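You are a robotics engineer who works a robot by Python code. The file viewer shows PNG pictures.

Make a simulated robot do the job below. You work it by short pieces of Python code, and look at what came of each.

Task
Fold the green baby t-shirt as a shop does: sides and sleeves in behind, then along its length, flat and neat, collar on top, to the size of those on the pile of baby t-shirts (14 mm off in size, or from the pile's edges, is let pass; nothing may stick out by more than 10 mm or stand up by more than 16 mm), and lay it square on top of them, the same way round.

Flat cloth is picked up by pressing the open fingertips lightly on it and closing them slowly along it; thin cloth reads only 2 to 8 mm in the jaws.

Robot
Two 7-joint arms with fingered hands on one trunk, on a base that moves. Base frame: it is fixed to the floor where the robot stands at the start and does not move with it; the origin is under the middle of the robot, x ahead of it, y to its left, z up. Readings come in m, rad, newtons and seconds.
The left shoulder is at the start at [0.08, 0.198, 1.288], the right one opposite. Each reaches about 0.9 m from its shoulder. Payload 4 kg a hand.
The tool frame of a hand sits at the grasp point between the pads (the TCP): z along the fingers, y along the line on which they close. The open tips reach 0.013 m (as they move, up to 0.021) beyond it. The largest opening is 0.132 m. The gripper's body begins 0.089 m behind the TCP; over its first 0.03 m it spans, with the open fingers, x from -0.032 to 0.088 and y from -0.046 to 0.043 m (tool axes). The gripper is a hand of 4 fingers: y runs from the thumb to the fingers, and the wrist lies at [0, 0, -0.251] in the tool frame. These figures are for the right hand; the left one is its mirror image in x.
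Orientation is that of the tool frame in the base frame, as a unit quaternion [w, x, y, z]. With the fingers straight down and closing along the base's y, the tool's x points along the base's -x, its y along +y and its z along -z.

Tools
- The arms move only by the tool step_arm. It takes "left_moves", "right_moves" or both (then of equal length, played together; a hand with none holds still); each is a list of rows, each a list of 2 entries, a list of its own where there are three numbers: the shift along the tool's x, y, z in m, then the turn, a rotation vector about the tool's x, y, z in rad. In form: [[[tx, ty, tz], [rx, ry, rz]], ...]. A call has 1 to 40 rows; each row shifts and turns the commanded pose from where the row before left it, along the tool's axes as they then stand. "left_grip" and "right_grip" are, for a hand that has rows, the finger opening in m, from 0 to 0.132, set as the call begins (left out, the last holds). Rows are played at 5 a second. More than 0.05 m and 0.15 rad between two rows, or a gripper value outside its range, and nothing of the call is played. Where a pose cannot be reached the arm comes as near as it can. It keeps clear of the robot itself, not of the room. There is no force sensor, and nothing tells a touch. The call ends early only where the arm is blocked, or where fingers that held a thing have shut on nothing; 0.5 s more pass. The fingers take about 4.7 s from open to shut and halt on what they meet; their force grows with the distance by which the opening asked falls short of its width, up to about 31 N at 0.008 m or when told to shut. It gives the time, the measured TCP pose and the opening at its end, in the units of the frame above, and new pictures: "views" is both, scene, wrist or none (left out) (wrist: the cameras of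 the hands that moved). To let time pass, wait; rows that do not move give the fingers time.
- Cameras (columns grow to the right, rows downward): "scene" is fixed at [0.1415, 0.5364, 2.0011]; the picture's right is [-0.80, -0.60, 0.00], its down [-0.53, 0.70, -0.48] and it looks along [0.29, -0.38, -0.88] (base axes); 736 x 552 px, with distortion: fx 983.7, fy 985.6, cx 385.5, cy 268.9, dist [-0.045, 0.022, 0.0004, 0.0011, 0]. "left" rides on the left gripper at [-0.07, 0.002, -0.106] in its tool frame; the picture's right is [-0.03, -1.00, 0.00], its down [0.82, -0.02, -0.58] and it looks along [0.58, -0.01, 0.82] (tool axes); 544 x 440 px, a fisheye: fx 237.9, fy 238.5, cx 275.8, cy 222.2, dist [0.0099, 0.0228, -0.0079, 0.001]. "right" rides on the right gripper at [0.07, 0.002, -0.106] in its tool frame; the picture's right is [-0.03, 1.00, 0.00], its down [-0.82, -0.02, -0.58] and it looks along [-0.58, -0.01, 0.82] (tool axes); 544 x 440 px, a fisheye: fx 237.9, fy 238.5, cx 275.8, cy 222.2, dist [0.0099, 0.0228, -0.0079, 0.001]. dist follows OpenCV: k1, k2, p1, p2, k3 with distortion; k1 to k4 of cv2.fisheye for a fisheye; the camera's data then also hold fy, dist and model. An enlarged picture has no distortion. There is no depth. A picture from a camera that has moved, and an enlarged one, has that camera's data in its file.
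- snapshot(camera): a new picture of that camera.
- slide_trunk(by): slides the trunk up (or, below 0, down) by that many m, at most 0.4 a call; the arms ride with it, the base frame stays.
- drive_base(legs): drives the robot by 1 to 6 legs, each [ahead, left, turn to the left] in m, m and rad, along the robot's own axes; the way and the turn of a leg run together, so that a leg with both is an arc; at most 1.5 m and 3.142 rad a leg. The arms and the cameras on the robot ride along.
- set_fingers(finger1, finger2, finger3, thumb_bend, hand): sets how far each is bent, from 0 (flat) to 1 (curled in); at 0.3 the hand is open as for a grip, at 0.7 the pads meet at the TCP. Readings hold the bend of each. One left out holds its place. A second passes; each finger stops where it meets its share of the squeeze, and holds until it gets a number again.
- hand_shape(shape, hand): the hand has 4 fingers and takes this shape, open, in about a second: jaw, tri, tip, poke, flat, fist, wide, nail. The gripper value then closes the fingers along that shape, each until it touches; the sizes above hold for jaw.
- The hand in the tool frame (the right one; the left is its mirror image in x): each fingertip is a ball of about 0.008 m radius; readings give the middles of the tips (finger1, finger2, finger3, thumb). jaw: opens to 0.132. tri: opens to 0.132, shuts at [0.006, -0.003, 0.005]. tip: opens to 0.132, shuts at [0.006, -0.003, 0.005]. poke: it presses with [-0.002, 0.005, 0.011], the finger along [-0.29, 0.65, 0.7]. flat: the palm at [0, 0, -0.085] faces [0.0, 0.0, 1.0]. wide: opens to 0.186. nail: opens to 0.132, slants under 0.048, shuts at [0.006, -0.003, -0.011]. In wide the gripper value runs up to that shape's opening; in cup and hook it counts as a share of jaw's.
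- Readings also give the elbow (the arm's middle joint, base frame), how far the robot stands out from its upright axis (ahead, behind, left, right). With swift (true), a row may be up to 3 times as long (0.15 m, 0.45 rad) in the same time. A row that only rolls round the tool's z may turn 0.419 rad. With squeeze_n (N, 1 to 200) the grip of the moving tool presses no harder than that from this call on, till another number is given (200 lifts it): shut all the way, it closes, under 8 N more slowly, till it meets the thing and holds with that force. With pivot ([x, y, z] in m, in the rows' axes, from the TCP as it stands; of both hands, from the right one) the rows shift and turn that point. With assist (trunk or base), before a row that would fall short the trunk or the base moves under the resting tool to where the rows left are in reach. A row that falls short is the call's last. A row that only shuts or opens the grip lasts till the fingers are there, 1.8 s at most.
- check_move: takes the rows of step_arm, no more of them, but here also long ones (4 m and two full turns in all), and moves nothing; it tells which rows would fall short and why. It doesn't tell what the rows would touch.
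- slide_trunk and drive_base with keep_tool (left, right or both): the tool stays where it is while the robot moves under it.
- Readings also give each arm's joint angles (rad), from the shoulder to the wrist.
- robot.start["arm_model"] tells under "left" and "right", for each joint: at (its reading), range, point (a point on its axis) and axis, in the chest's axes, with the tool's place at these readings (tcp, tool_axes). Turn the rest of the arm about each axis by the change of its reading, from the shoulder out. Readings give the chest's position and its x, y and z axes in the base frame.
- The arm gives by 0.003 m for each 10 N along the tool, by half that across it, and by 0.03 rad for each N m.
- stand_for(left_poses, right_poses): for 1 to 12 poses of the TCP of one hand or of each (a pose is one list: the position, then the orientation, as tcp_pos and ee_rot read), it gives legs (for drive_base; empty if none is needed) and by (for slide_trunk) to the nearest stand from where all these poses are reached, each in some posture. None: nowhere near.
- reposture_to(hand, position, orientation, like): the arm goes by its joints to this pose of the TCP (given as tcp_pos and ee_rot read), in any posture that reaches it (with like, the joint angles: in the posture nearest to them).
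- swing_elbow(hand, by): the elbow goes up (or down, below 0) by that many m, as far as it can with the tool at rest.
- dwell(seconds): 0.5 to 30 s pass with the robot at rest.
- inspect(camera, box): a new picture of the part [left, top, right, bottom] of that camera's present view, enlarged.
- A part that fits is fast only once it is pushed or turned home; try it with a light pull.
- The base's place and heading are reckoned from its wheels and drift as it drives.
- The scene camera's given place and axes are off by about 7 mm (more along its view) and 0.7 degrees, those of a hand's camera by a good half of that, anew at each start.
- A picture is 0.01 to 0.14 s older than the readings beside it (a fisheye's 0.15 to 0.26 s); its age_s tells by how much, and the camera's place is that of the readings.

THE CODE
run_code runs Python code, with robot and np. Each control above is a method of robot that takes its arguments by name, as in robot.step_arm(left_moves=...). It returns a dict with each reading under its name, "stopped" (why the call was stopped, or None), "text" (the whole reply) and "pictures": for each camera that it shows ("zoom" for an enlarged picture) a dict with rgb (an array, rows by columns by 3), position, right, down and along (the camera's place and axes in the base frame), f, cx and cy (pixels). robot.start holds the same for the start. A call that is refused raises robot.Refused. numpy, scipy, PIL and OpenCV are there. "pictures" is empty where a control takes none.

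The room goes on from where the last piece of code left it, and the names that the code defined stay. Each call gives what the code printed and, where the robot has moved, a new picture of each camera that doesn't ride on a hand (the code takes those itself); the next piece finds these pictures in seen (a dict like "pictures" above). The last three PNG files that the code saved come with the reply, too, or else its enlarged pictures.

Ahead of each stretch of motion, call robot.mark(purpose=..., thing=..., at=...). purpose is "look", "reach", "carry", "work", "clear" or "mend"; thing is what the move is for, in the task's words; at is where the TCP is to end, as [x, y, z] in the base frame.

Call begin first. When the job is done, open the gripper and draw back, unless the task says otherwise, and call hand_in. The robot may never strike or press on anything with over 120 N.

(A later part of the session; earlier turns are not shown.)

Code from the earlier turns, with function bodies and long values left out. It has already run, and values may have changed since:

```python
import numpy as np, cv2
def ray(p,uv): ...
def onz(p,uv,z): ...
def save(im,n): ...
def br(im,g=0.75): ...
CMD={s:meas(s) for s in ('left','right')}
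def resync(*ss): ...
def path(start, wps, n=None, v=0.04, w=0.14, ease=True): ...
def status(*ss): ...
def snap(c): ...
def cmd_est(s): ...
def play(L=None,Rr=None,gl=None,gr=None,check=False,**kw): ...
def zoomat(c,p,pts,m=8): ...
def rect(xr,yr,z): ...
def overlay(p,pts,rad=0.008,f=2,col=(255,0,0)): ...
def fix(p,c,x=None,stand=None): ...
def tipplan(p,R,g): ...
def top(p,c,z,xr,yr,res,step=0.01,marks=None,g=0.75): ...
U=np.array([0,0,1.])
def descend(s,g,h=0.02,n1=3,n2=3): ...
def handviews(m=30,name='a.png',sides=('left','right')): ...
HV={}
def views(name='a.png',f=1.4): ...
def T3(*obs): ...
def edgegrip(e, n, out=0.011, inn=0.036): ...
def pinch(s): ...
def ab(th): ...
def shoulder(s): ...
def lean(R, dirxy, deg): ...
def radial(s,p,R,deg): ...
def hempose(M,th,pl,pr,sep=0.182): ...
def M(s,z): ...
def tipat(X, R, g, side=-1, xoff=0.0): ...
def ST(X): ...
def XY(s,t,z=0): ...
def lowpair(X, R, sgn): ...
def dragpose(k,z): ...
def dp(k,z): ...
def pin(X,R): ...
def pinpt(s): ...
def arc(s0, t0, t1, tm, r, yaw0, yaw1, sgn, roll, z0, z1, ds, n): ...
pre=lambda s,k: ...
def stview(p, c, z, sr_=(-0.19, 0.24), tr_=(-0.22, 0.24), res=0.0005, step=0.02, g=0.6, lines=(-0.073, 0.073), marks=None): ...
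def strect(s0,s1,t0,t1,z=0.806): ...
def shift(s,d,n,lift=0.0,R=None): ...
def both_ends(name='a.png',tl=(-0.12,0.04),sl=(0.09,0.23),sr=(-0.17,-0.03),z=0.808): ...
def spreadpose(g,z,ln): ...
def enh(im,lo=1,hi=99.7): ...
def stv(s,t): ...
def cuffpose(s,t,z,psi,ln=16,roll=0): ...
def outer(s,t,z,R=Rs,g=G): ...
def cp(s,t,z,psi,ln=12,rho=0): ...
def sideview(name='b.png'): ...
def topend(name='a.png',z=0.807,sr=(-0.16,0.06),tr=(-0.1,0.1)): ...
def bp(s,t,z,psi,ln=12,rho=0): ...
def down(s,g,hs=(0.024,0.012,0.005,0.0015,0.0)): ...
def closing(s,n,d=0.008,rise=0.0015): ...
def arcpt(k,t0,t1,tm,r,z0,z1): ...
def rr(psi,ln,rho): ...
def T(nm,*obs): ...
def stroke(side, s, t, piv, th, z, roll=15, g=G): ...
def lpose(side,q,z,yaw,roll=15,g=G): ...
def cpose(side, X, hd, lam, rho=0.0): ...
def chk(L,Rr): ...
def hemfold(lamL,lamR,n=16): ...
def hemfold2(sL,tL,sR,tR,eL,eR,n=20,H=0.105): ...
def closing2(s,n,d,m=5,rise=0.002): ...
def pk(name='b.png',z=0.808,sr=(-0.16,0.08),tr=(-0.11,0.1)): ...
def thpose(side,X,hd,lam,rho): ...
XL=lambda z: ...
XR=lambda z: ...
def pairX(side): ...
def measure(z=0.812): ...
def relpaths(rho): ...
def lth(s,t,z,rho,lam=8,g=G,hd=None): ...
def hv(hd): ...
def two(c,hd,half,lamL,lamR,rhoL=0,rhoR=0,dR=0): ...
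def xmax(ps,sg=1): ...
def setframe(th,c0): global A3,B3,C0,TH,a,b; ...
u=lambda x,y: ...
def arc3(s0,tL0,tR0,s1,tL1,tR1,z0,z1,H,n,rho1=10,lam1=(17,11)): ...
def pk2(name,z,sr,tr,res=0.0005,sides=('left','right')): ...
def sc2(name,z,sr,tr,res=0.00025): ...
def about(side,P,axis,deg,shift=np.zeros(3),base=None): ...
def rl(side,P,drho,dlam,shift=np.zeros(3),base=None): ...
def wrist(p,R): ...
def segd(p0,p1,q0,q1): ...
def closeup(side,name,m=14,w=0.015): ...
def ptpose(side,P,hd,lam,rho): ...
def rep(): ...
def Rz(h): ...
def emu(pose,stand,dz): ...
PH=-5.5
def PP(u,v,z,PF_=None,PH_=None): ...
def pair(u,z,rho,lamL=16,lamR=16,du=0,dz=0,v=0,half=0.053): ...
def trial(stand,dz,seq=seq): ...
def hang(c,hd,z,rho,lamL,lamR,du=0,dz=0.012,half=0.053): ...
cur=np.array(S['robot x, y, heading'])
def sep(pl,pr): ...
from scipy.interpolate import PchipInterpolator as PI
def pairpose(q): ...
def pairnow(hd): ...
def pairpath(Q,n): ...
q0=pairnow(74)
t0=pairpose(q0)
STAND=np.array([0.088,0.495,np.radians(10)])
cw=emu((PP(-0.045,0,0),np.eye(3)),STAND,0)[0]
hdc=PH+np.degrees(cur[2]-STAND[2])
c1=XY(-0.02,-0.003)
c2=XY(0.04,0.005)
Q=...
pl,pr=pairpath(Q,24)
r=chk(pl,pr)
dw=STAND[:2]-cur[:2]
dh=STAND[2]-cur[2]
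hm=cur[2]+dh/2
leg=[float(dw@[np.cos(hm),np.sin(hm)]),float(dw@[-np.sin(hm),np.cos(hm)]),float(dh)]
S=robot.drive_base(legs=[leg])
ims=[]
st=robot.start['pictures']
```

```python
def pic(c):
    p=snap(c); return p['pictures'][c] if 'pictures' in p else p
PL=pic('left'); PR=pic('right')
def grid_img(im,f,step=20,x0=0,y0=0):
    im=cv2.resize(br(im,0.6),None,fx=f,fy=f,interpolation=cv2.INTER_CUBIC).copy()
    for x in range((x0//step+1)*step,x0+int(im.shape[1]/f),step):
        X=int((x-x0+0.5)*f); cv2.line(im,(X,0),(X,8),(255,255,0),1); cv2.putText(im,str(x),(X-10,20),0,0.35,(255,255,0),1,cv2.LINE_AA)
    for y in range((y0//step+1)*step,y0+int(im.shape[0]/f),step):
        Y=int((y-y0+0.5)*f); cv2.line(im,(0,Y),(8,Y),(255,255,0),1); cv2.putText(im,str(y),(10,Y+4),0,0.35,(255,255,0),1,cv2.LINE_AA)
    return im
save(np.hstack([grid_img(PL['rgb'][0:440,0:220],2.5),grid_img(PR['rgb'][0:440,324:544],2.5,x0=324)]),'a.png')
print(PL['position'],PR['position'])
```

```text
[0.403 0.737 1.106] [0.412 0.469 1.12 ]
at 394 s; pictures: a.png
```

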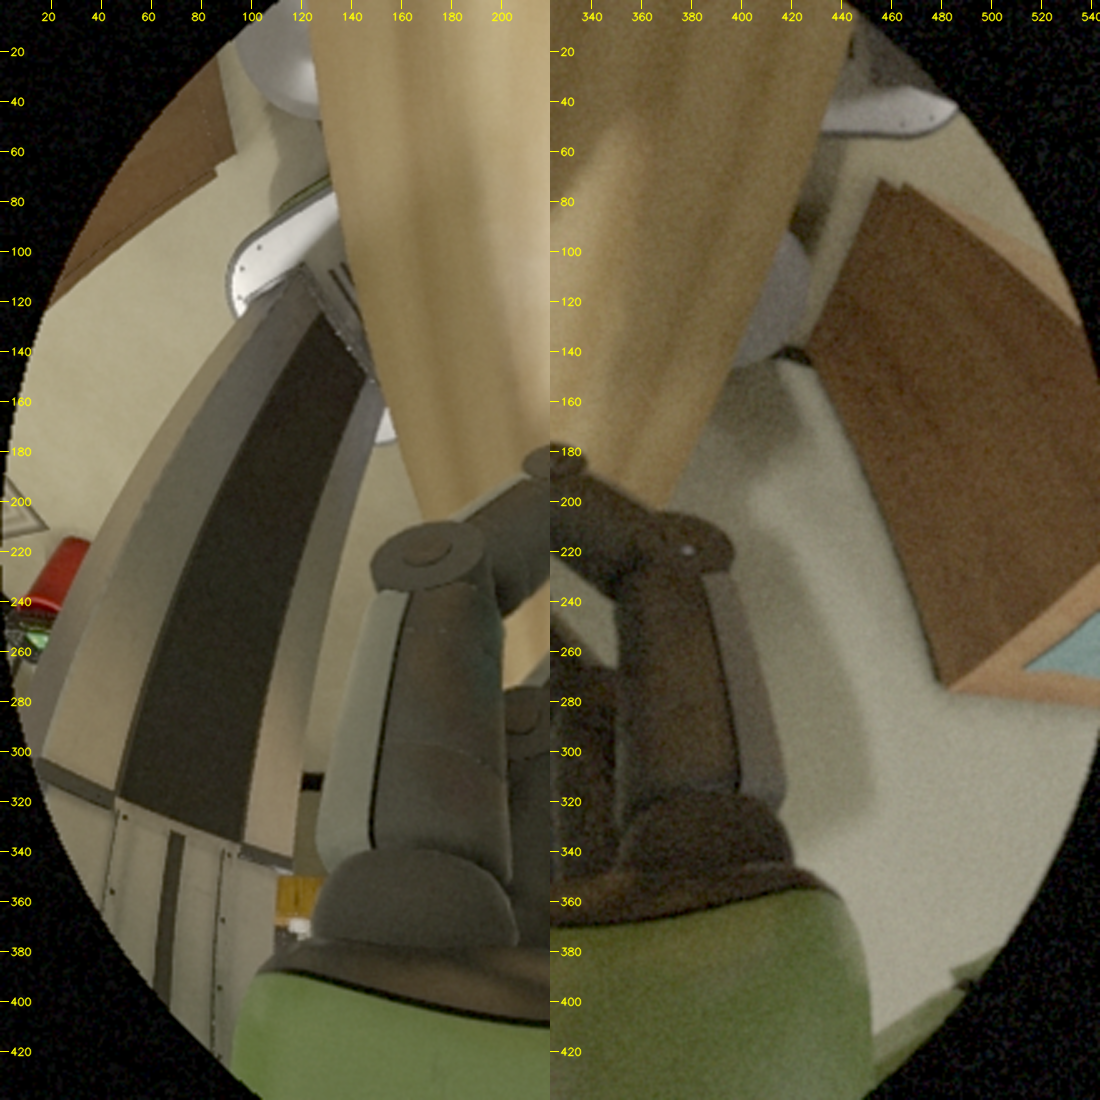

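```python
cur=np.array(S['robot x, y, heading']); Qb=Rz(-cur[2]); ob=np.r_[cur[:2],0]
pl_=fix(PL,'left'); pr_=fix(PR,'right')
def rb(p,uv):
    d=ray(p,uv); d=np.asarray(d[1] if isinstance(d,tuple) else d).reshape(3); return Qb@(np.array(p['position'])-ob), Qb@d
for nm,(u1,u2) in dict(bottom=((120,106),(154,158)),top=((15,302),(117,345)),strip_top=((46,317),(97,336)),strip_bot=((129,124),(146,148))).items():
    o,d1=rb(pl_,u1); _,d2=rb(pl_,u2)
    k1=d1[1]/d1[0]; k2=d2[1]/d2[0]
    X=o[0]-2*o[1]/(k1+k2); P1=o+d1*(X-o[0])/d1[0]; P2=o+d2*(X-o[0])/d2[0]
    print(nm,P1.round(3),P2.round(3))
for h in (0.1,0.2,0.3,0.4):
    print(h,[onz(pl_,uv,h).round(2).tolist() for uv in ((93,15),(105,38),(126,47))],[onz(pr_,uv,h).round(2).tolist() for uv in ((419,92),(428,118),(415,138),(398,146))])
for h in (0.1,0.2,0.3):
    print('base rim',h,[(Qb@(onz(pl_,uv,h)-ob)).round(2).tolist() for uv in ((132,72),(100,92),(90,112),(152,177))],[(Qb@(onz(pr_,uv,h)-ob)).round(2).tolist() for uv in ((433,53),(472,54),(486,42))])
```

```text
bottom [-0.075  0.135  0.236] [-0.075 -0.135  0.248]
top [-0.067  0.139  0.99 ] [-0.067 -0.139  0.995]
strip_top [-0.062  0.069  0.991] [-0.062 -0.069  0.99 ]
strip_bot [-0.061  0.063  0.278] [-0.061 -0.063  0.276]
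0.1 [[[-0.13, 0.79, 0.1]], [[-0.1, 0.69, 0.1]], [[-0.01, 0.63, 0.1]]] [[[-0.04, 0.74, 0.1]], [[-0.12, 0.85, 0.1]], [[-0.1, 0.97, 0.1]], [[-0.03, 1.03, 0.1]]]
0.2 [[[-0.07, 0.79, 0.2]], [[-0.05, 0.69, 0.2]], [[0.03, 0.64, 0.2]]] [[[0.01, 0.71, 0.2]], [[-0.07, 0.81, 0.2]], [[-0.05, 0.92, 0.2]], [[0.01, 0.98, 0.2]]]
0.3 [[[-0.02, 0.78, 0.3]], [[0.0, 0.7, 0.3]], [[0.07, 0.65, 0.3]]] [[[0.05, 0.69, 0.3]], [[-0.02, 0.77, 0.3]], [[0.0, 0.87, 0.3]], [[0.06, 0.92, 0.3]]]
0.4 [[[0.03, 0.78, 0.4]], [[0.05, 0.7, 0.4]], [[0.11, 0.66, 0.4]]] [[[0.1, 0.66, 0.4]], [[0.03, 0.73, 0.4]], [[0.05, 0.82, 0.4]], [[0.1, 0.87, 0.4]]]
Traceback (most recent call last):
  File "code175", line 13, in <module>
    print('base rim',h,[(Qb@(onz(pl_,uv,h)-ob)).round(2).tolist() for uv in ((132,72),(100,92),(90,112),(152,177))],[(Qb@(onz(pr_,uv,h)-ob)).round(2).tolist() for uv in ((433,53),(472,54),(486,42))])
                         ~~^^~~~~~~~~~~~~~~~~~
ValueError: matmul: Input operand 1 has a mismatch in its core dimension 0, with gufunc signature (n?,k),(k,m?)->(n?,m?) (size 1 is different from 3)
at 394 s; pictures: none, as the robot has not moved
```

```python
def QP(u,z,rho,lamL,lamR,du=0,dz=0,v=0,half=0.053,hd=None):
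    c=PP(u,v,z); return [c[0],c[1],z,PH if hd is None else hd,rho,rho,lamL,lamR,du,dz,half]
def trial2(stand,dz,lamL,lamR,rf=-4):
    Qs=[QP(-0.01,1.01,10,lamL,lamR,0,0.012),QP(0.05,0.95,6,lamL,lamR),QP(0.13,0.875,rf,lamL,lamR),QP(0.17,0.88,rf,lamL,lamR)]
    P=[pairpose(q) for q in Qs]
    L=[emu(p[0],stand,dz) for p in P]; Rr=[emu(p[1],stand,dz) for p in P]
    pl=path(CMD['left'],L,n=30); pr=path(CMD['right'],Rr,n=30)
    t=chk(pl,pr)
    import re
    return 'OK' if t.startswith('every') else ' | '.join(re.findall(r'(left|right) hand would fall short: (row [0-9, ]+)\(row \d+: ([^;]+); short by ([0-9.]+)',t) and [' '.join(m) for m in re.findall(r'(left|right) hand would fall short: (row [0-9, ]+)\(row \d+: ([^;]+); short by ([0-9.]+)',t)] or [t[:150]])
for x in (0.074,0.12,0.16):
    for h in (12,20):
        for dz in (-0.07,-0.14):
            for lam in ((6,26),):
                print(x,h,dz,lam,trial2(np.array([x,0.32,np.radians(h)]),dz,*lam))
```

```text
0.074 12 -0.07 (6, 26) left row 4, 29, 30  joint 3, 6 at its end (1 is at the shoulder) 0.011 | right row 24, 25, 26, 27, 28, 29  joint 5 at its end (1 is at the shoulder) 0.017
0.074 12 -0.14 (6, 26) left row 2, 3, 4, 5, 6, 7, 9  joint 3, 6 at its end (1 is at the shoulder) 0.011 | right row 26, 27, 28, 29, 30  joint 5 at its end (1 is at the shoulder) 0.011
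0.074 20 -0.07 (6, 26) left row 26, 27, 28, 29, 30  joint 7 at its end (1 is at the shoulder) 0.006 | right row 24, 25, 26, 27, 28, 29  joint 5 at its end (1 is at the shoulder) 0.004
0.074 20 -0.14 (6, 26) left row 2, 3, 4, 5, 6, 8, 30  joint 3, 6 at its end (1 is at the shoulder) 0.006 | right row 28, 29, 30  joint 5 at its end (1 is at the shoulder) 0.013
0.12 12 -0.07 (6, 26) left row 4, 6  joint 3, 6 at its end (1 is at the shoulder) 0.021 | right row 25, 26, 27, 28, 29  joint 5 at its end (1 is at the shoulder) 0.01
0.12 12 -0.14 (6, 26) left row 2, 3, 4, 5, 6, 7, 8, 10  joint 3, 6 at its end (1 is at the shoulder) 0.011 | right row 28, 29, 30  joint 5 at its end (1 is at the shoulder) 0.006
0.12 20 -0.07 (6, 26) right row 26, 27, 28, 29  joint 5 at its end (1 is at the shoulder) 0.007
0.12 20 -0.14 (6, 26) left row 2, 3, 4, 5, 6, 7, 9  joint 3, 6 at its end (1 is at the shoulder) 0.01
0.16 12 -0.07 (6, 26) left row 3, 4, 5, 6  joint 3, 6 at its end (1 is at the shoulder) 0.022 | right row 26, 27, 28, 29  joint 5 at its end (1 is at the shoulder) 0.005
0.16 12 -0.14 (6, 26) left row 2, 3, 4, 5, 6, 7, 8, 9, 11  joint 3, 6 at its end (1 is at the shoulder) 0.017 | right row 8, 9, 10, 11  the arm would meet the other arm 0.01
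0.16 20 -0.07 (6, 26) left row 3, 4, 6  joint 3, 6 at its end (1 is at the shoulder) 0.005 | right row 29  joint 5 at its end (1 is at the shoulder) 0.005
0.16 20 -0.14 (6, 26) left row 2, 3, 4, 5, 6, 7, 8, 10  joint 3, 6 at its end (1 is at the shoulder) 0.01
at 394 s; pictures: scene
```

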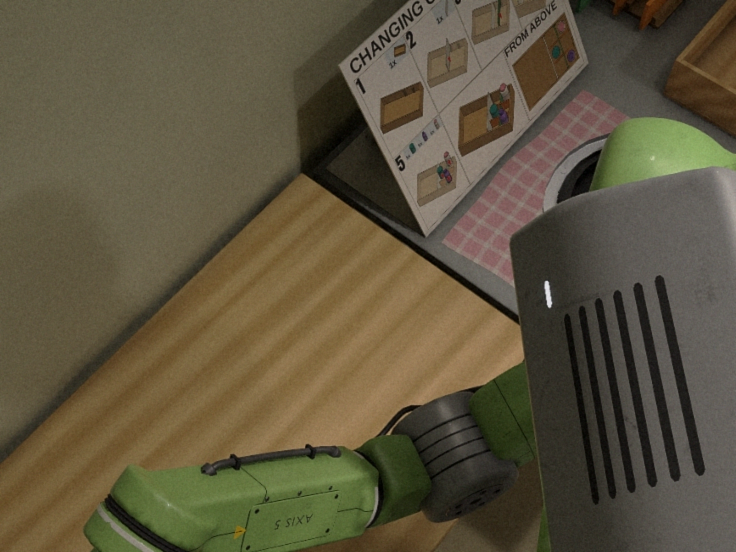

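```python
def yawed(side,pose,deg):
    p,R=pose; P=p+R@np.array([-0.018 if side=='left' else 0.018,0,0.005]); Q=Rz(np.radians(deg)); return (P+Q@(p-P),Q@R)
import re
def short(t):
    if t.startswith('every'): return 'OK'
    m=re.findall(r'(left|right) hand would fall short: (row [0-9, ]+)\(row \d+: ([^;]+); short by ([0-9.]+)',t)
    return ' | '.join(' '.join(x).replace(' (1 is at the shoulder)','') for x in m) or t[:150]
def trial3(stand,dz,lamL,lamR,rf=-4,r0=20,yR=0,yL=0):
    Qs=[QP(-0.0,1.005,r0,lamL,lamR,0,0.012),QP(0.05,0.95,r0*0.6,lamL,lamR),QP(0.13,0.875,rf,lamL,lamR),QP(0.17,0.88,rf,lamL,lamR)]
    P=[pairpose(q) for q in Qs]
    L=[emu(yawed('left',p[0],yL),stand,dz) for p in P]; Rr=[emu(yawed('right',p[1],yR),stand,dz) for p in P]
    pl=path(CMD['left'],L,n=30); pr=path(CMD['right'],Rr,n=30)
    return short(chk(pl,pr))
for x,h in ((0.13,18),(0.16,20),(0.16,26),(0.19,24)):
    for dz in (-0.06,):
        for lam,yR in (((8,22),0),((8,22),12),((14,18),0),((14,18),12)):
            print(x,h,dz,lam,yR,trial3(np.array([x,0.32,np.radians(h)]),dz,*lam,yR=yR))
```

```text
0.13 18 -0.06 (8, 22) 0 right row 28, 29  joint 5 at its end 0.012
0.13 18 -0.06 (8, 22) 12 right row 26, 27, 28, 29  joint 5 at its end 0.007
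0.13 18 -0.06 (14, 18) 0 left row 29, 30  joint 7 at its end 0.004
0.13 18 -0.06 (14, 18) 12 left row 29, 30  joint 7 at its end 0.004 | right row 28, 29  joint 5 at its end 0.009
0.16 20 -0.06 (8, 22) 0 OK
0.16 20 -0.06 (8, 22) 12 right row 30  joint 5 at its end 0.004
0.16 20 -0.06 (14, 18) 0 OK
0.16 20 -0.06 (14, 18) 12 OK
0.16 26 -0.06 (8, 22) 0 OK
0.16 26 -0.06 (8, 22) 12 OK
0.16 26 -0.06 (14, 18) 0 left row 29  joint 7 at its end 0.005
0.16 26 -0.06 (14, 18) 12 left row 29  joint 7 at its end 0.005
0.19 24 -0.06 (8, 22) 0 OK
0.19 24 -0.06 (8, 22) 12 OK
0.19 24 -0.06 (14, 18) 0 OK
0.19 24 -0.06 (14, 18) 12 OK
at 394 s; pictures: scene
```

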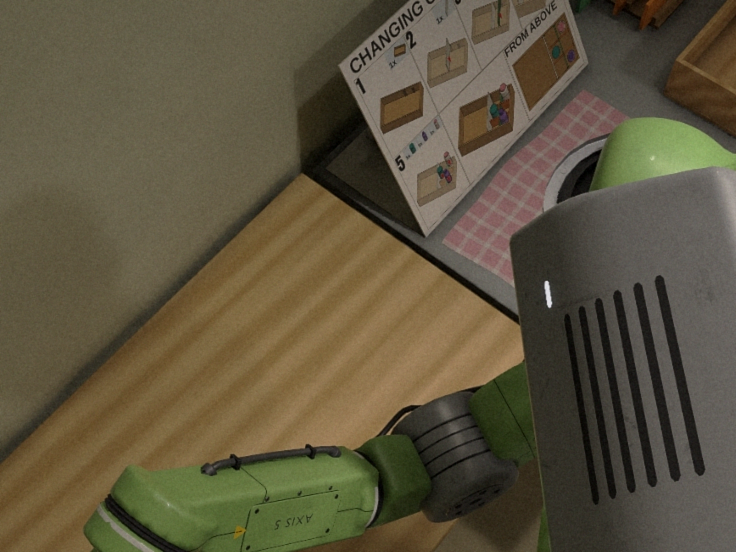

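```python
STAND=np.array([0.18,0.312,np.radians(22)])
dw=STAND[:2]-cur[:2]; dh=STAND[2]-cur[2]; hm=cur[2]+dh/2
leg=[float(dw@[np.cos(hm),np.sin(hm)]),float(dw@[-np.sin(hm),np.cos(hm)]),float(dh)]; print(leg)
robot.mark(purpose='carry',thing='folded green baby t-shirt',at=[0.51,0.62,1.03])
S=robot.drive_base(legs=[leg]); print(S['stopped'],S['robot x, y, heading']); resync(); status()
cur=np.array(S['robot x, y, heading'])
print(pinch('left'),pinch('right'),pairnow(5).round(4))
views('a.png')
```

```text
[0.09535370132243151, -0.047135672734273354, 0.07397243543875248]
None [0.1797, 0.3103, 0.38]
t=396.0 left: p=[0.5076, 0.6543, 1.0245] err_mm=[0.0, 0.0, 0.0] rot_err=[0.0, 0.0, 0.0] gap=0.004 bend=[0.7, 0.71, 0.71, 0.69]
t=396.0 right: p=[0.5166, 0.5795, 1.0379] err_mm=[0.0, 0.0, 0.0] rot_err=[0.0, 0.0, 0.0] gap=0.0025 bend=[0.73, 0.71, 0.71, 0.69]
[0.018 0.009] [0.017 0.009] [ 0.514  0.617  1.022  5.    10.063  9.733 15.915 16.329 -0.003  0.013  0.053]
at 397 s; pictures: scene, a.png
```

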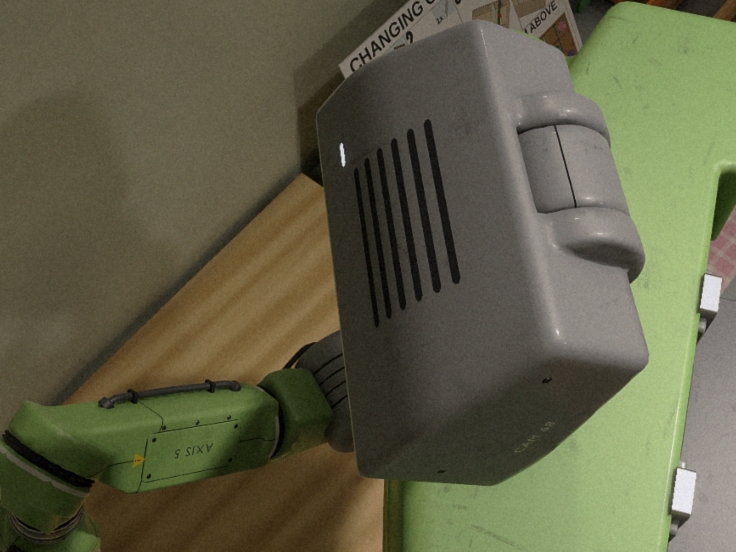

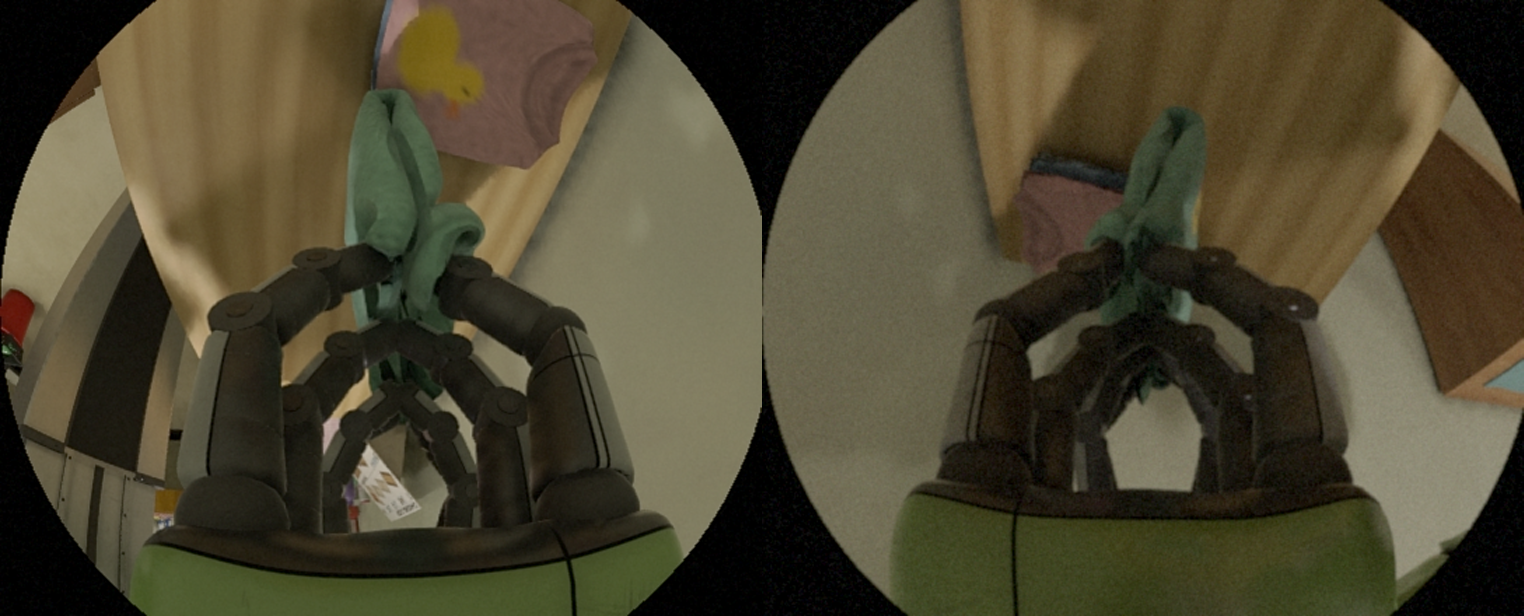

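```python
def shot(c,pts,m=8):
    p=pic(c); q=zoomat(c,fix(p,c),pts,m); return p,q
def box3(x0,x1,y0,y1,z): return [np.array([x,y,z]) for x in (x0,x1) for y in (y0,y1)]
V1={}
ims=[]
for c in ('left','right'):
    p,q=shot(c,box3(0.49,0.73,0.61,0.83,0.857)); V1[c]=(p,q)
    ims.append(top(q,c,0.857,(0.49,0.73),(0.60,0.83),0.0003,step=0.01,g=0.6))
save(np.hstack(ims),'a.png')
```

```text
at 397 s; pictures: a.png
```

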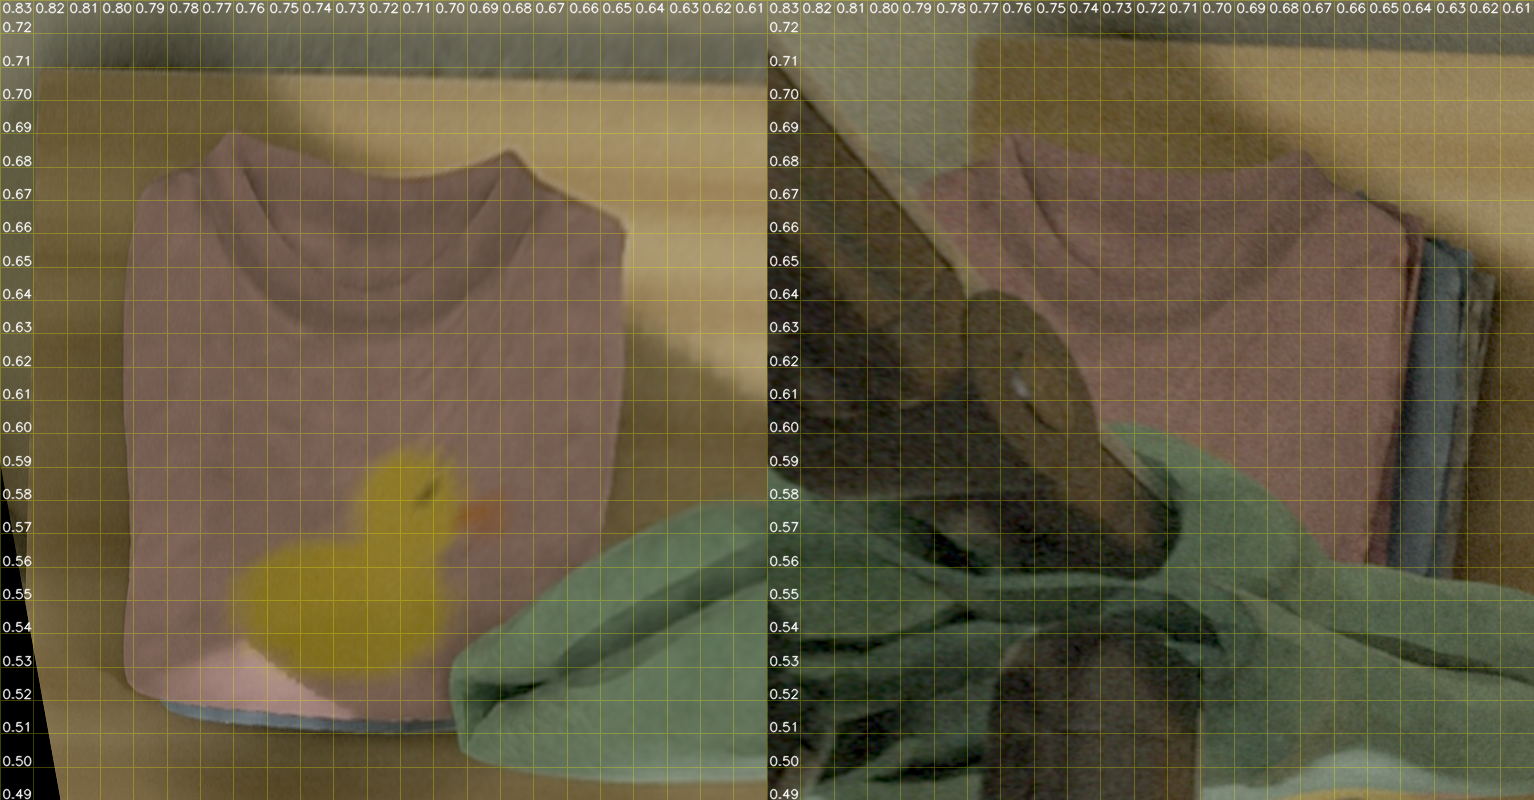

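```python
PF=np.array([0.514,0.724,0]); PH=-3.6
def trial4(dz,lamL,lamR,r0,rf=-4,z0=1.0):
    Qs=[pairnow(5),QP(-0.015,z0+0.015,r0,lamL,lamR,0,0.012),QP(0.03,0.96,r0*0.6,lamL,lamR,-0.003,0.009),QP(0.128,0.877,rf,lamL,lamR,-0.013),QP(0.175,0.88,rf,lamL,lamR,-0.013)]
    pl,pr=pairpath(Qs,36)
    w=np.clip(np.arange(1,37)/6,0,1)
    pl=[(p-dz*k*U,R) for (p,R),k in zip(pl,w)]; pr=[(p-dz*k*U,R) for (p,R),k in zip(pr,w)]
    return short(chk(pl,pr))
for dz in (0,-0.03,-0.06):
    for lam in ((10,20),(14,18)):
        for r0 in (8,16):
            print(dz,lam,r0,trial4(dz,*lam,r0))
```

```text
0 (10, 20) 8 right row 33, 34, 36  joint 5 at its end 0.01
0 (10, 20) 16 right row 33, 34, 36  joint 5 at its end 0.01
0 (14, 18) 8 right row 35  joint 5 at its end 0.007
0 (14, 18) 16 right row 35  joint 5 at its end 0.006
-0.03 (10, 20) 8 left row 5  joint 3, 6 at its end 0.007
-0.03 (10, 20) 16 OK
-0.03 (14, 18) 8 left row 5, 6  joint 3, 6 at its end 0.016
-0.03 (14, 18) 16 OK
-0.06 (10, 20) 8 left row 3, 4, 5, 6  joint 3, 6 at its end 0.01
-0.06 (10, 20) 16 left row 4, 5, 6  joint 3, 6 at its end 0.01
-0.06 (14, 18) 8 left row 3, 4, 5, 6  joint 3, 6 at its end 0.014
-0.06 (14, 18) 16 left row 4, 5, 6  joint 3, 6 at its end 0.018
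at 397 s; pictures: scene
```

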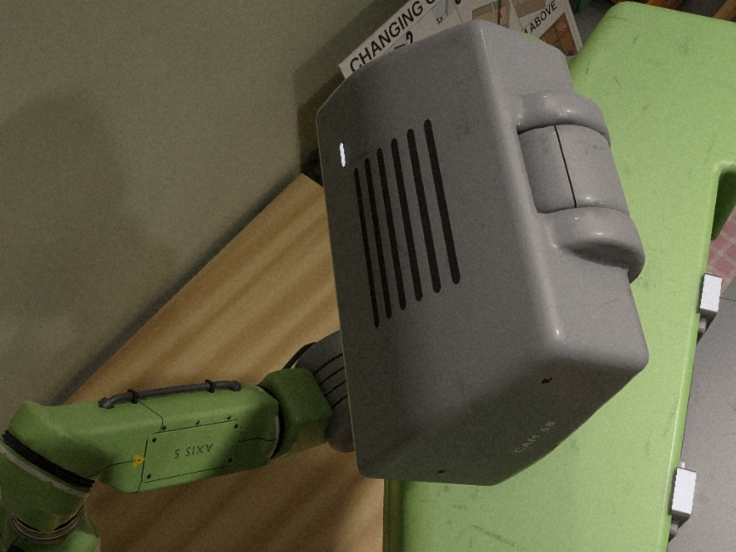

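```python
lamL,lamR=14,18
Qs=[pairnow(5),QP(-0.018,1.022,7,lamL,lamR,0,0.012)]
pl,pr=pairpath(Qs,9); r=short(chk(pl,pr)); print(r); assert r=='OK'
robot.mark(purpose='carry',thing='folded green baby t-shirt',at=pl[-1][0].tolist())
play(pl,pr)
print(pinch('left'),pinch('right'))
import time as _t
V2={}; ims=[]
views('b.png')
for c in ('left','right'):
    p,q=shot(c,box3(0.46,0.73,0.61,0.83,0.852)); V2[c]=(p,q)
    ims.append(top(q,c,0.852,(0.46,0.73),(0.60,0.84),0.0003,step=0.01,g=0.6)); print(p['position'])
save(np.hstack(ims),'a.png')
```

```text
OK
t=399.0 left: p=[0.4956, 0.7622, 1.0252] err_mm=[-1.6, 0.3, 0.1] rot_err=[0.004, -0.005, 0.0] gap=0.004 bend=[0.7, 0.71, 0.71, 0.69]
t=399.0 right: p=[0.4912, 0.6883, 1.0379] err_mm=[-1.2, 0.4, -0.3] rot_err=[-0.006, 0.003, -0.001] gap=0.0025 bend=[0.73, 0.71, 0.71, 0.69]
[0.018 0.009] [0.017 0.009]
[0.49  0.856 1.111]
[0.474 0.59  1.118]
at 400 s; pictures: scene, b.png, a.png
```

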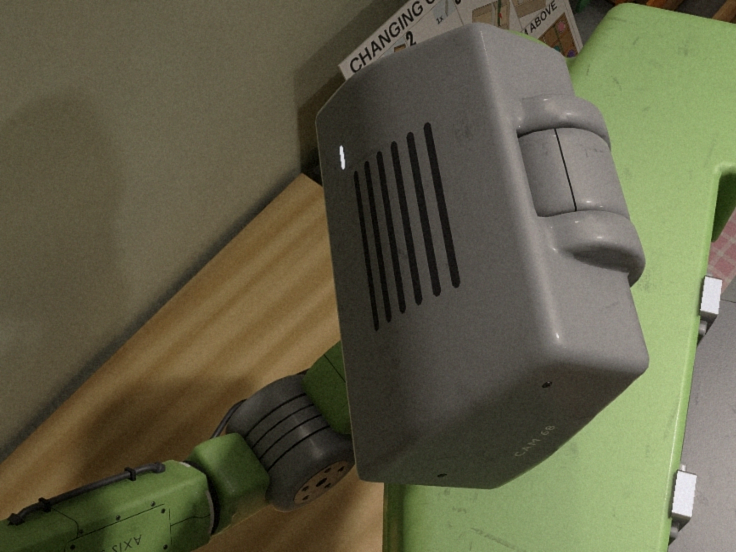

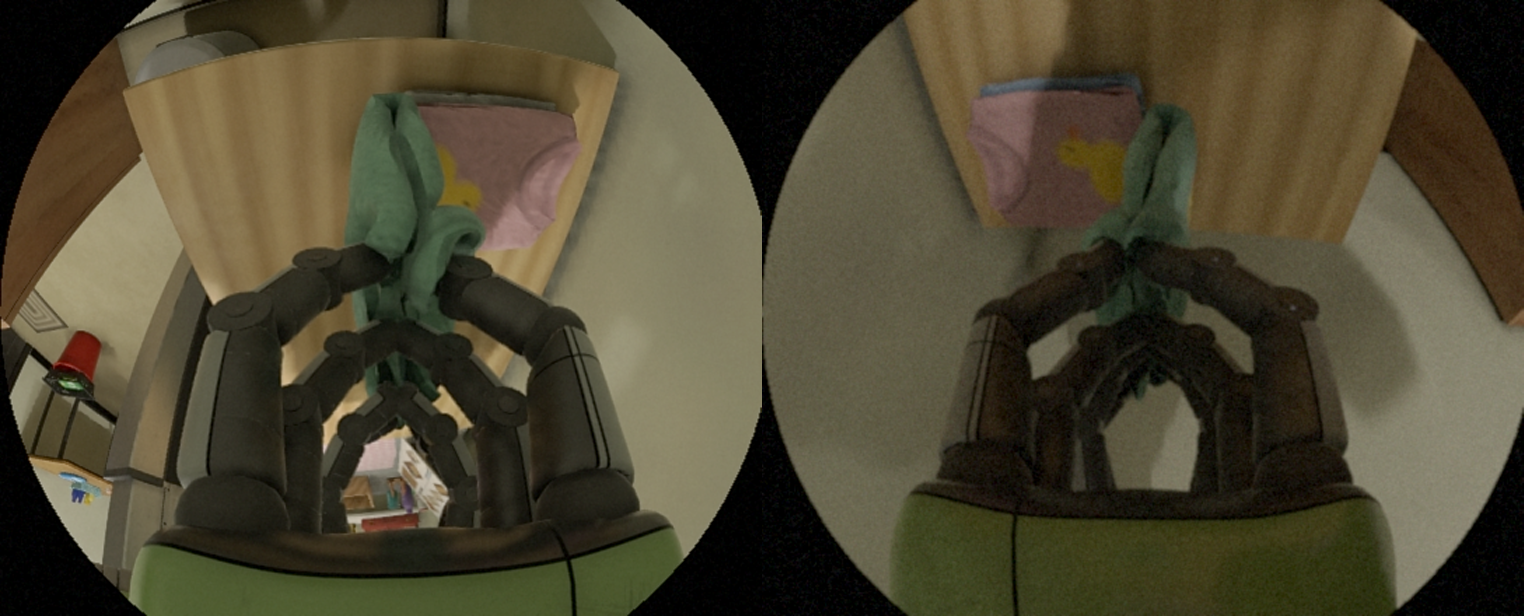

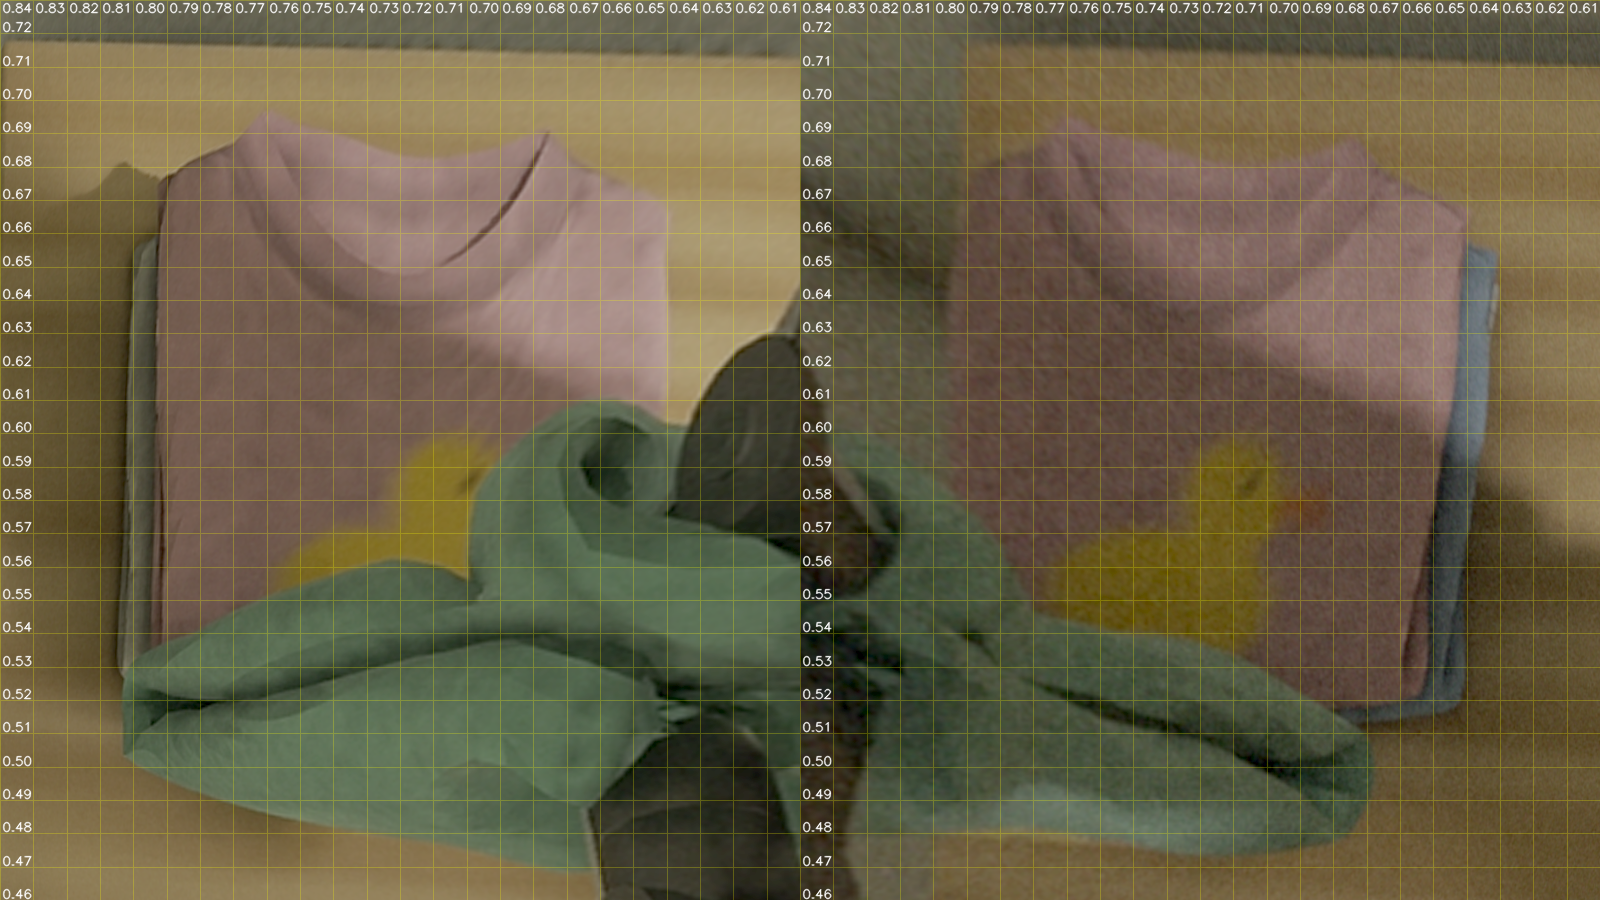

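```python
PF=np.array([0.516,0.724,0])
robot.mark(purpose='carry',thing='folded green baby t-shirt',at=PP(0.12,0.04,0.885).tolist())
S=robot.slide_trunk(by=-0.036); print(S['stopped'],S['chest position']); resync()
print(pinch('left'),pinch('right'),pairnow(PH).round(4))
PILE=np.array([[0.517,0.654],[0.57,0.650],[0.667,0.640],[0.678,0.664],[0.690,0.674],[0.682,0.718],[0.696,0.760],[0.687,0.770],[0.678,0.791],[0.60,0.793],[0.523,0.792],[0.516,0.724]])
def ptop(name,z,xr=(0.46,0.73),yr=(0.60,0.84),res=0.0003,sides=('left','right'),outline=True,g=0.6):
    ims=[]
    for c in sides:
        p,q=shot(c,box3(xr[0],xr[1],yr[0],yr[1],z)); HV[c]=q
        im=np.ascontiguousarray(top(q,c,z,xr,yr,res,step=0.01,g=g)).astype(np.uint8)
        if outline:
            P=np.c_[(yr[1]-PILE[:,1])/res,(xr[1]-PILE[:,0])/res].astype(np.int32)
            cv2.polylines(im,[P],True,(255,40,40),1,cv2.LINE_AA)
        ims.append(im)
    im=np.hstack(ims)
    if im.shape[1]>1600: im=cv2.resize(im,None,fx=1600/im.shape[1],fy=1600/im.shape[1],interpolation=cv2.INTER_AREA)
    save(im,name)
ptop('a.png',0.856)
views('b.png')
```

```text
None [0.1799, 0.3143, 1.3247]
[0.018 0.009] [0.017 0.009] [ 0.494  0.725  0.987 -3.6    7.228  6.885 13.858 17.749  0.     0.012  0.053]
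at 401 s; pictures: scene, a.png, b.png
```

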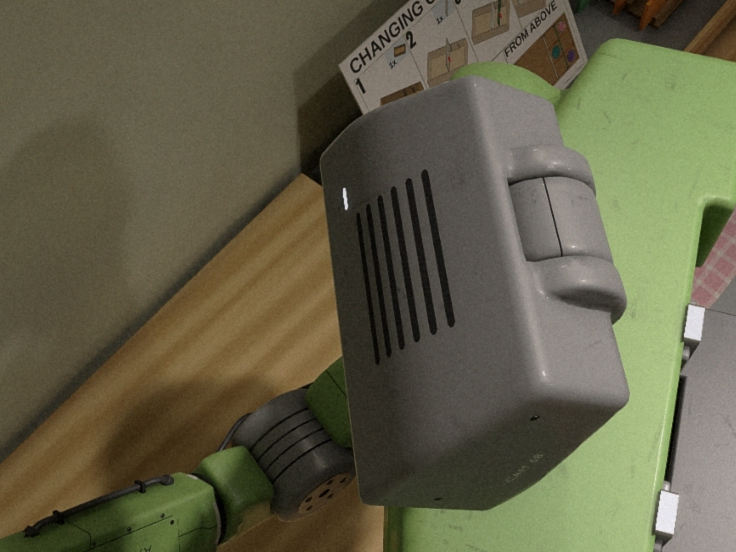

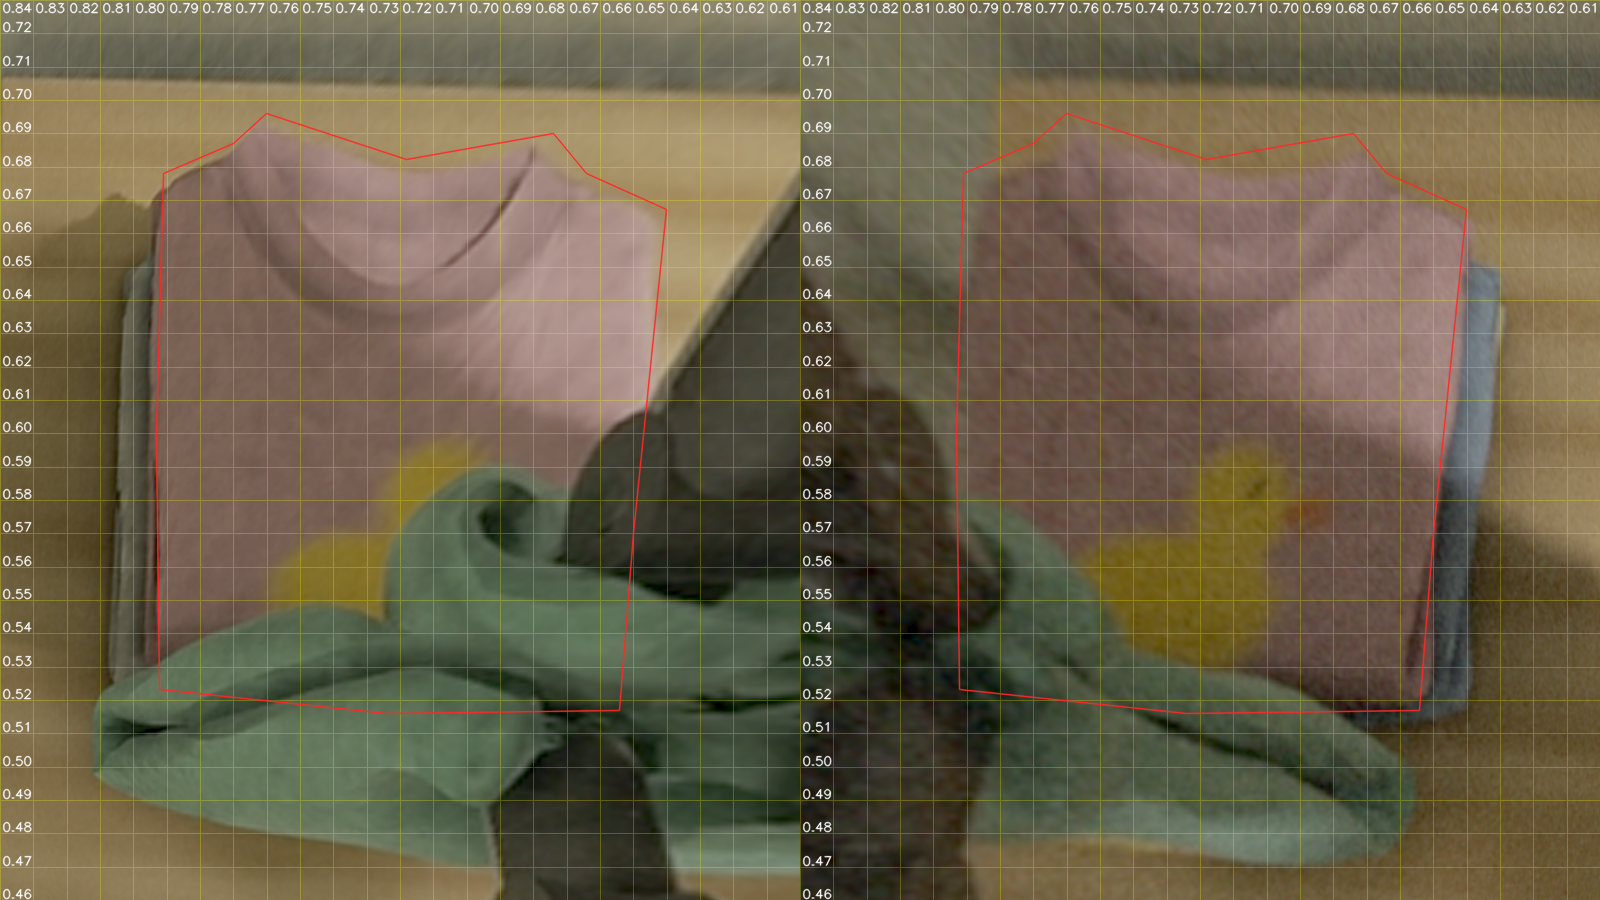

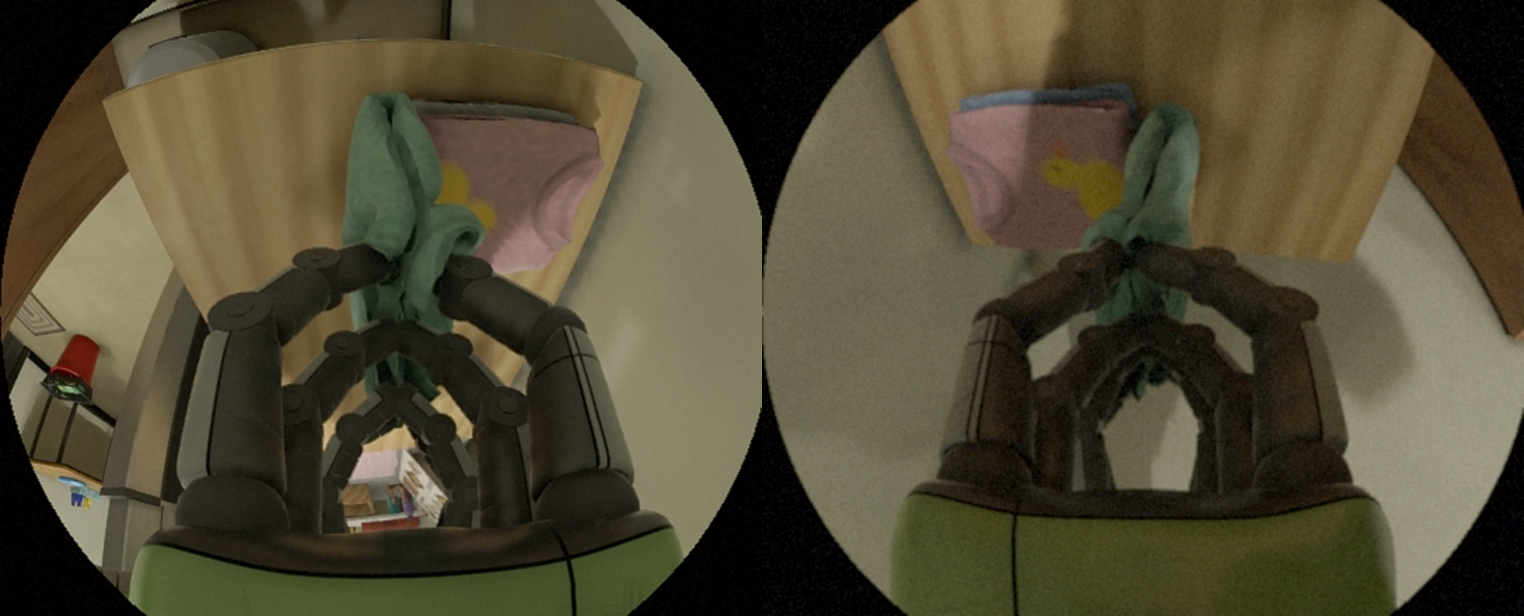

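```python
Qs=[pairnow(PH),QP(-0.016,0.985,7,lamL,lamR,-0.002,0.017,v=-0.0055),QP(-0.003,0.983,7,lamL,lamR,-0.003,0.017,v=-0.0055)]
pl,pr=pairpath(Qs,5); r=short(chk(pl,pr)); print(r); assert r=='OK'
play(pl,pr)
print(pinch('left'),pinch('right'))
ptop('a.png',0.853)
```

```text
OK
t=402.5 left: p=[0.5131, 0.7559, 0.9824] err_mm=[0.7, 0.4, -1.2] rot_err=[-0.006, 0.005, 0.001] gap=0.004 bend=[0.7, 0.71, 0.71, 0.69]
t=402.5 right: p=[0.5109, 0.6815, 1.0011] err_mm=[0.3, 0.2, -0.6] rot_err=[-0.0, -0.003, 0.003] gap=0.0025 bend=[0.73, 0.71, 0.71, 0.69]
[0.018 0.009] [0.017 0.009]
at 403 s; pictures: scene, a.png
```

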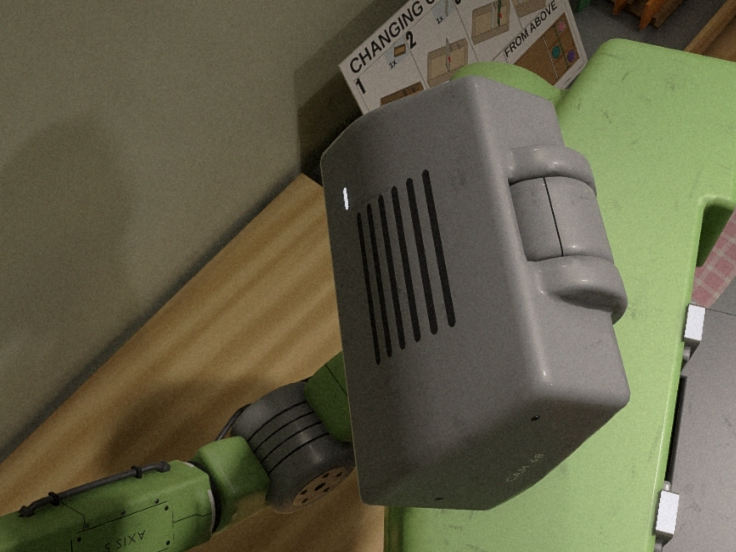

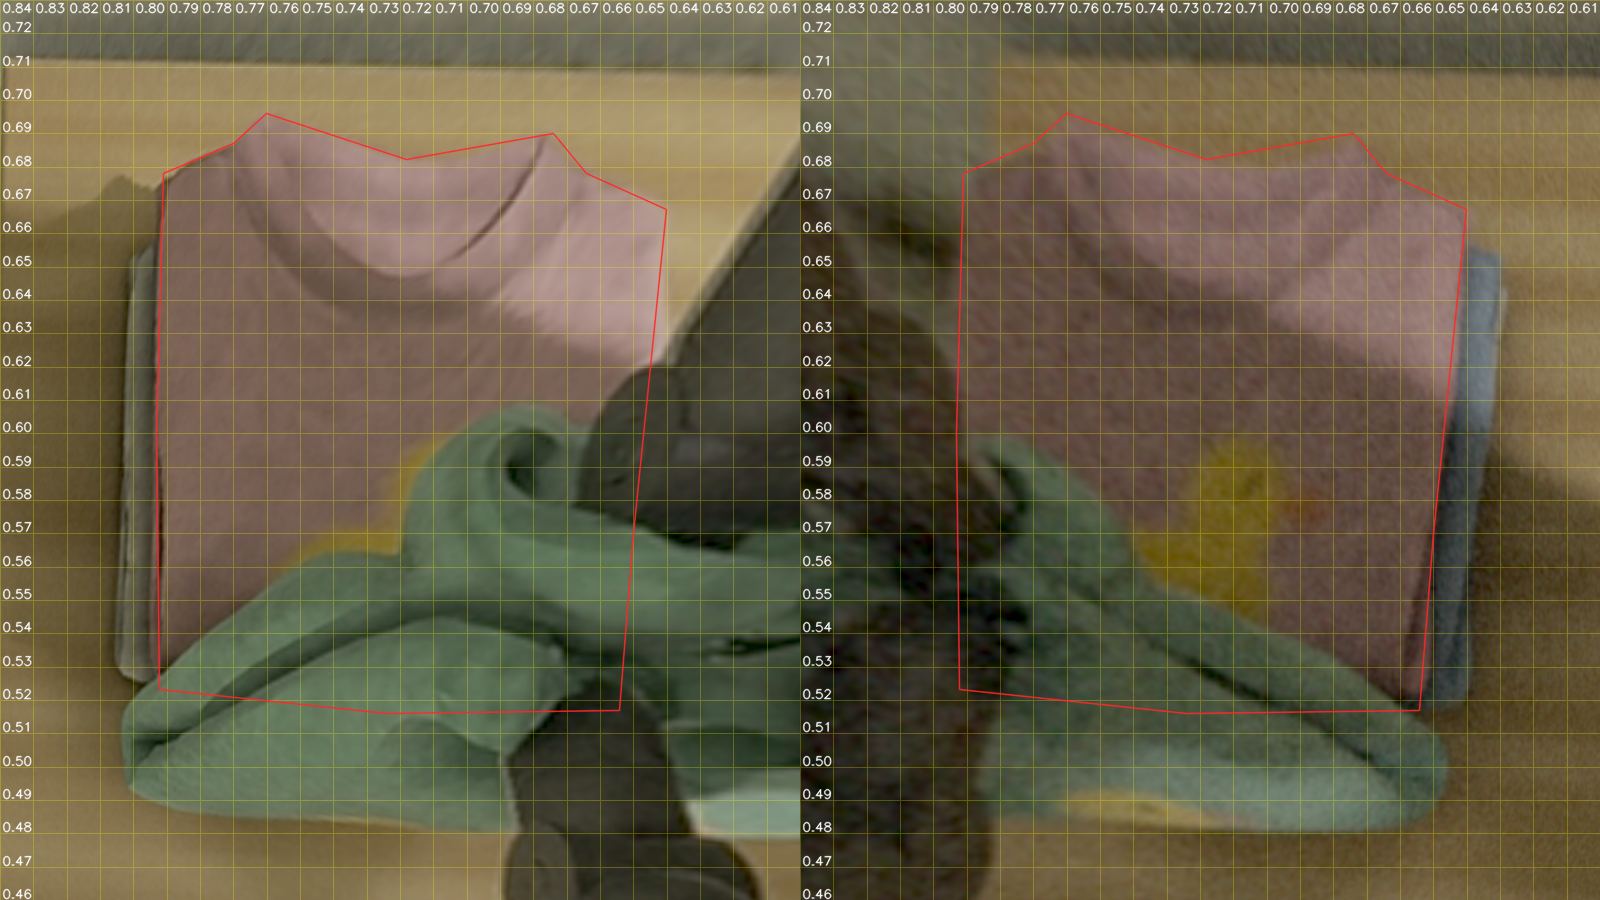

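```python
Qs=[pairnow(PH),QP(0.032,0.976,6,lamL,lamR,-0.006,0.015,v=-0.005),QP(0.066,0.947,3,lamL,lamR,-0.010,0.011,v=-0.0045),QP(0.092,0.914,0,lamL,lamR,-0.013,0.006,v=-0.004),QP(0.108,0.893,-2,lamL,lamR,-0.015,0.002,v=-0.0035)]
pl,pr=pairpath(Qs,16); r=short(chk(pl,pr)); print(r,xmax(pr),xmax(pl,-1)); assert r=='OK'
play(pl[:9],pr[:9])
print(pinch('left'),pinch('right'),pairnow(PH).round(4))
ptop('a.png',0.858)
views('b.png')
```

```text
OK 0.6880332457500016 0.6812836346375262
t=405.3 left: p=[0.5827, 0.7518, 0.9457] err_mm=[1.0, -0.4, -1.6] rot_err=[-0.001, 0.004, -0.002] gap=0.004 bend=[0.7, 0.71, 0.71, 0.69]
t=405.3 right: p=[0.5879, 0.6786, 0.958] err_mm=[0.6, 1.0, -0.9] rot_err=[0.004, 0.003, -0.001] gap=0.0025 bend=[0.73, 0.71, 0.71, 0.69]
[0.018 0.009] [0.017 0.009] [ 0.585  0.715  0.943 -3.6    2.649  2.649 14.    18.    -0.01   0.011  0.053]
at 405 s; pictures: scene, a.png, b.png
```

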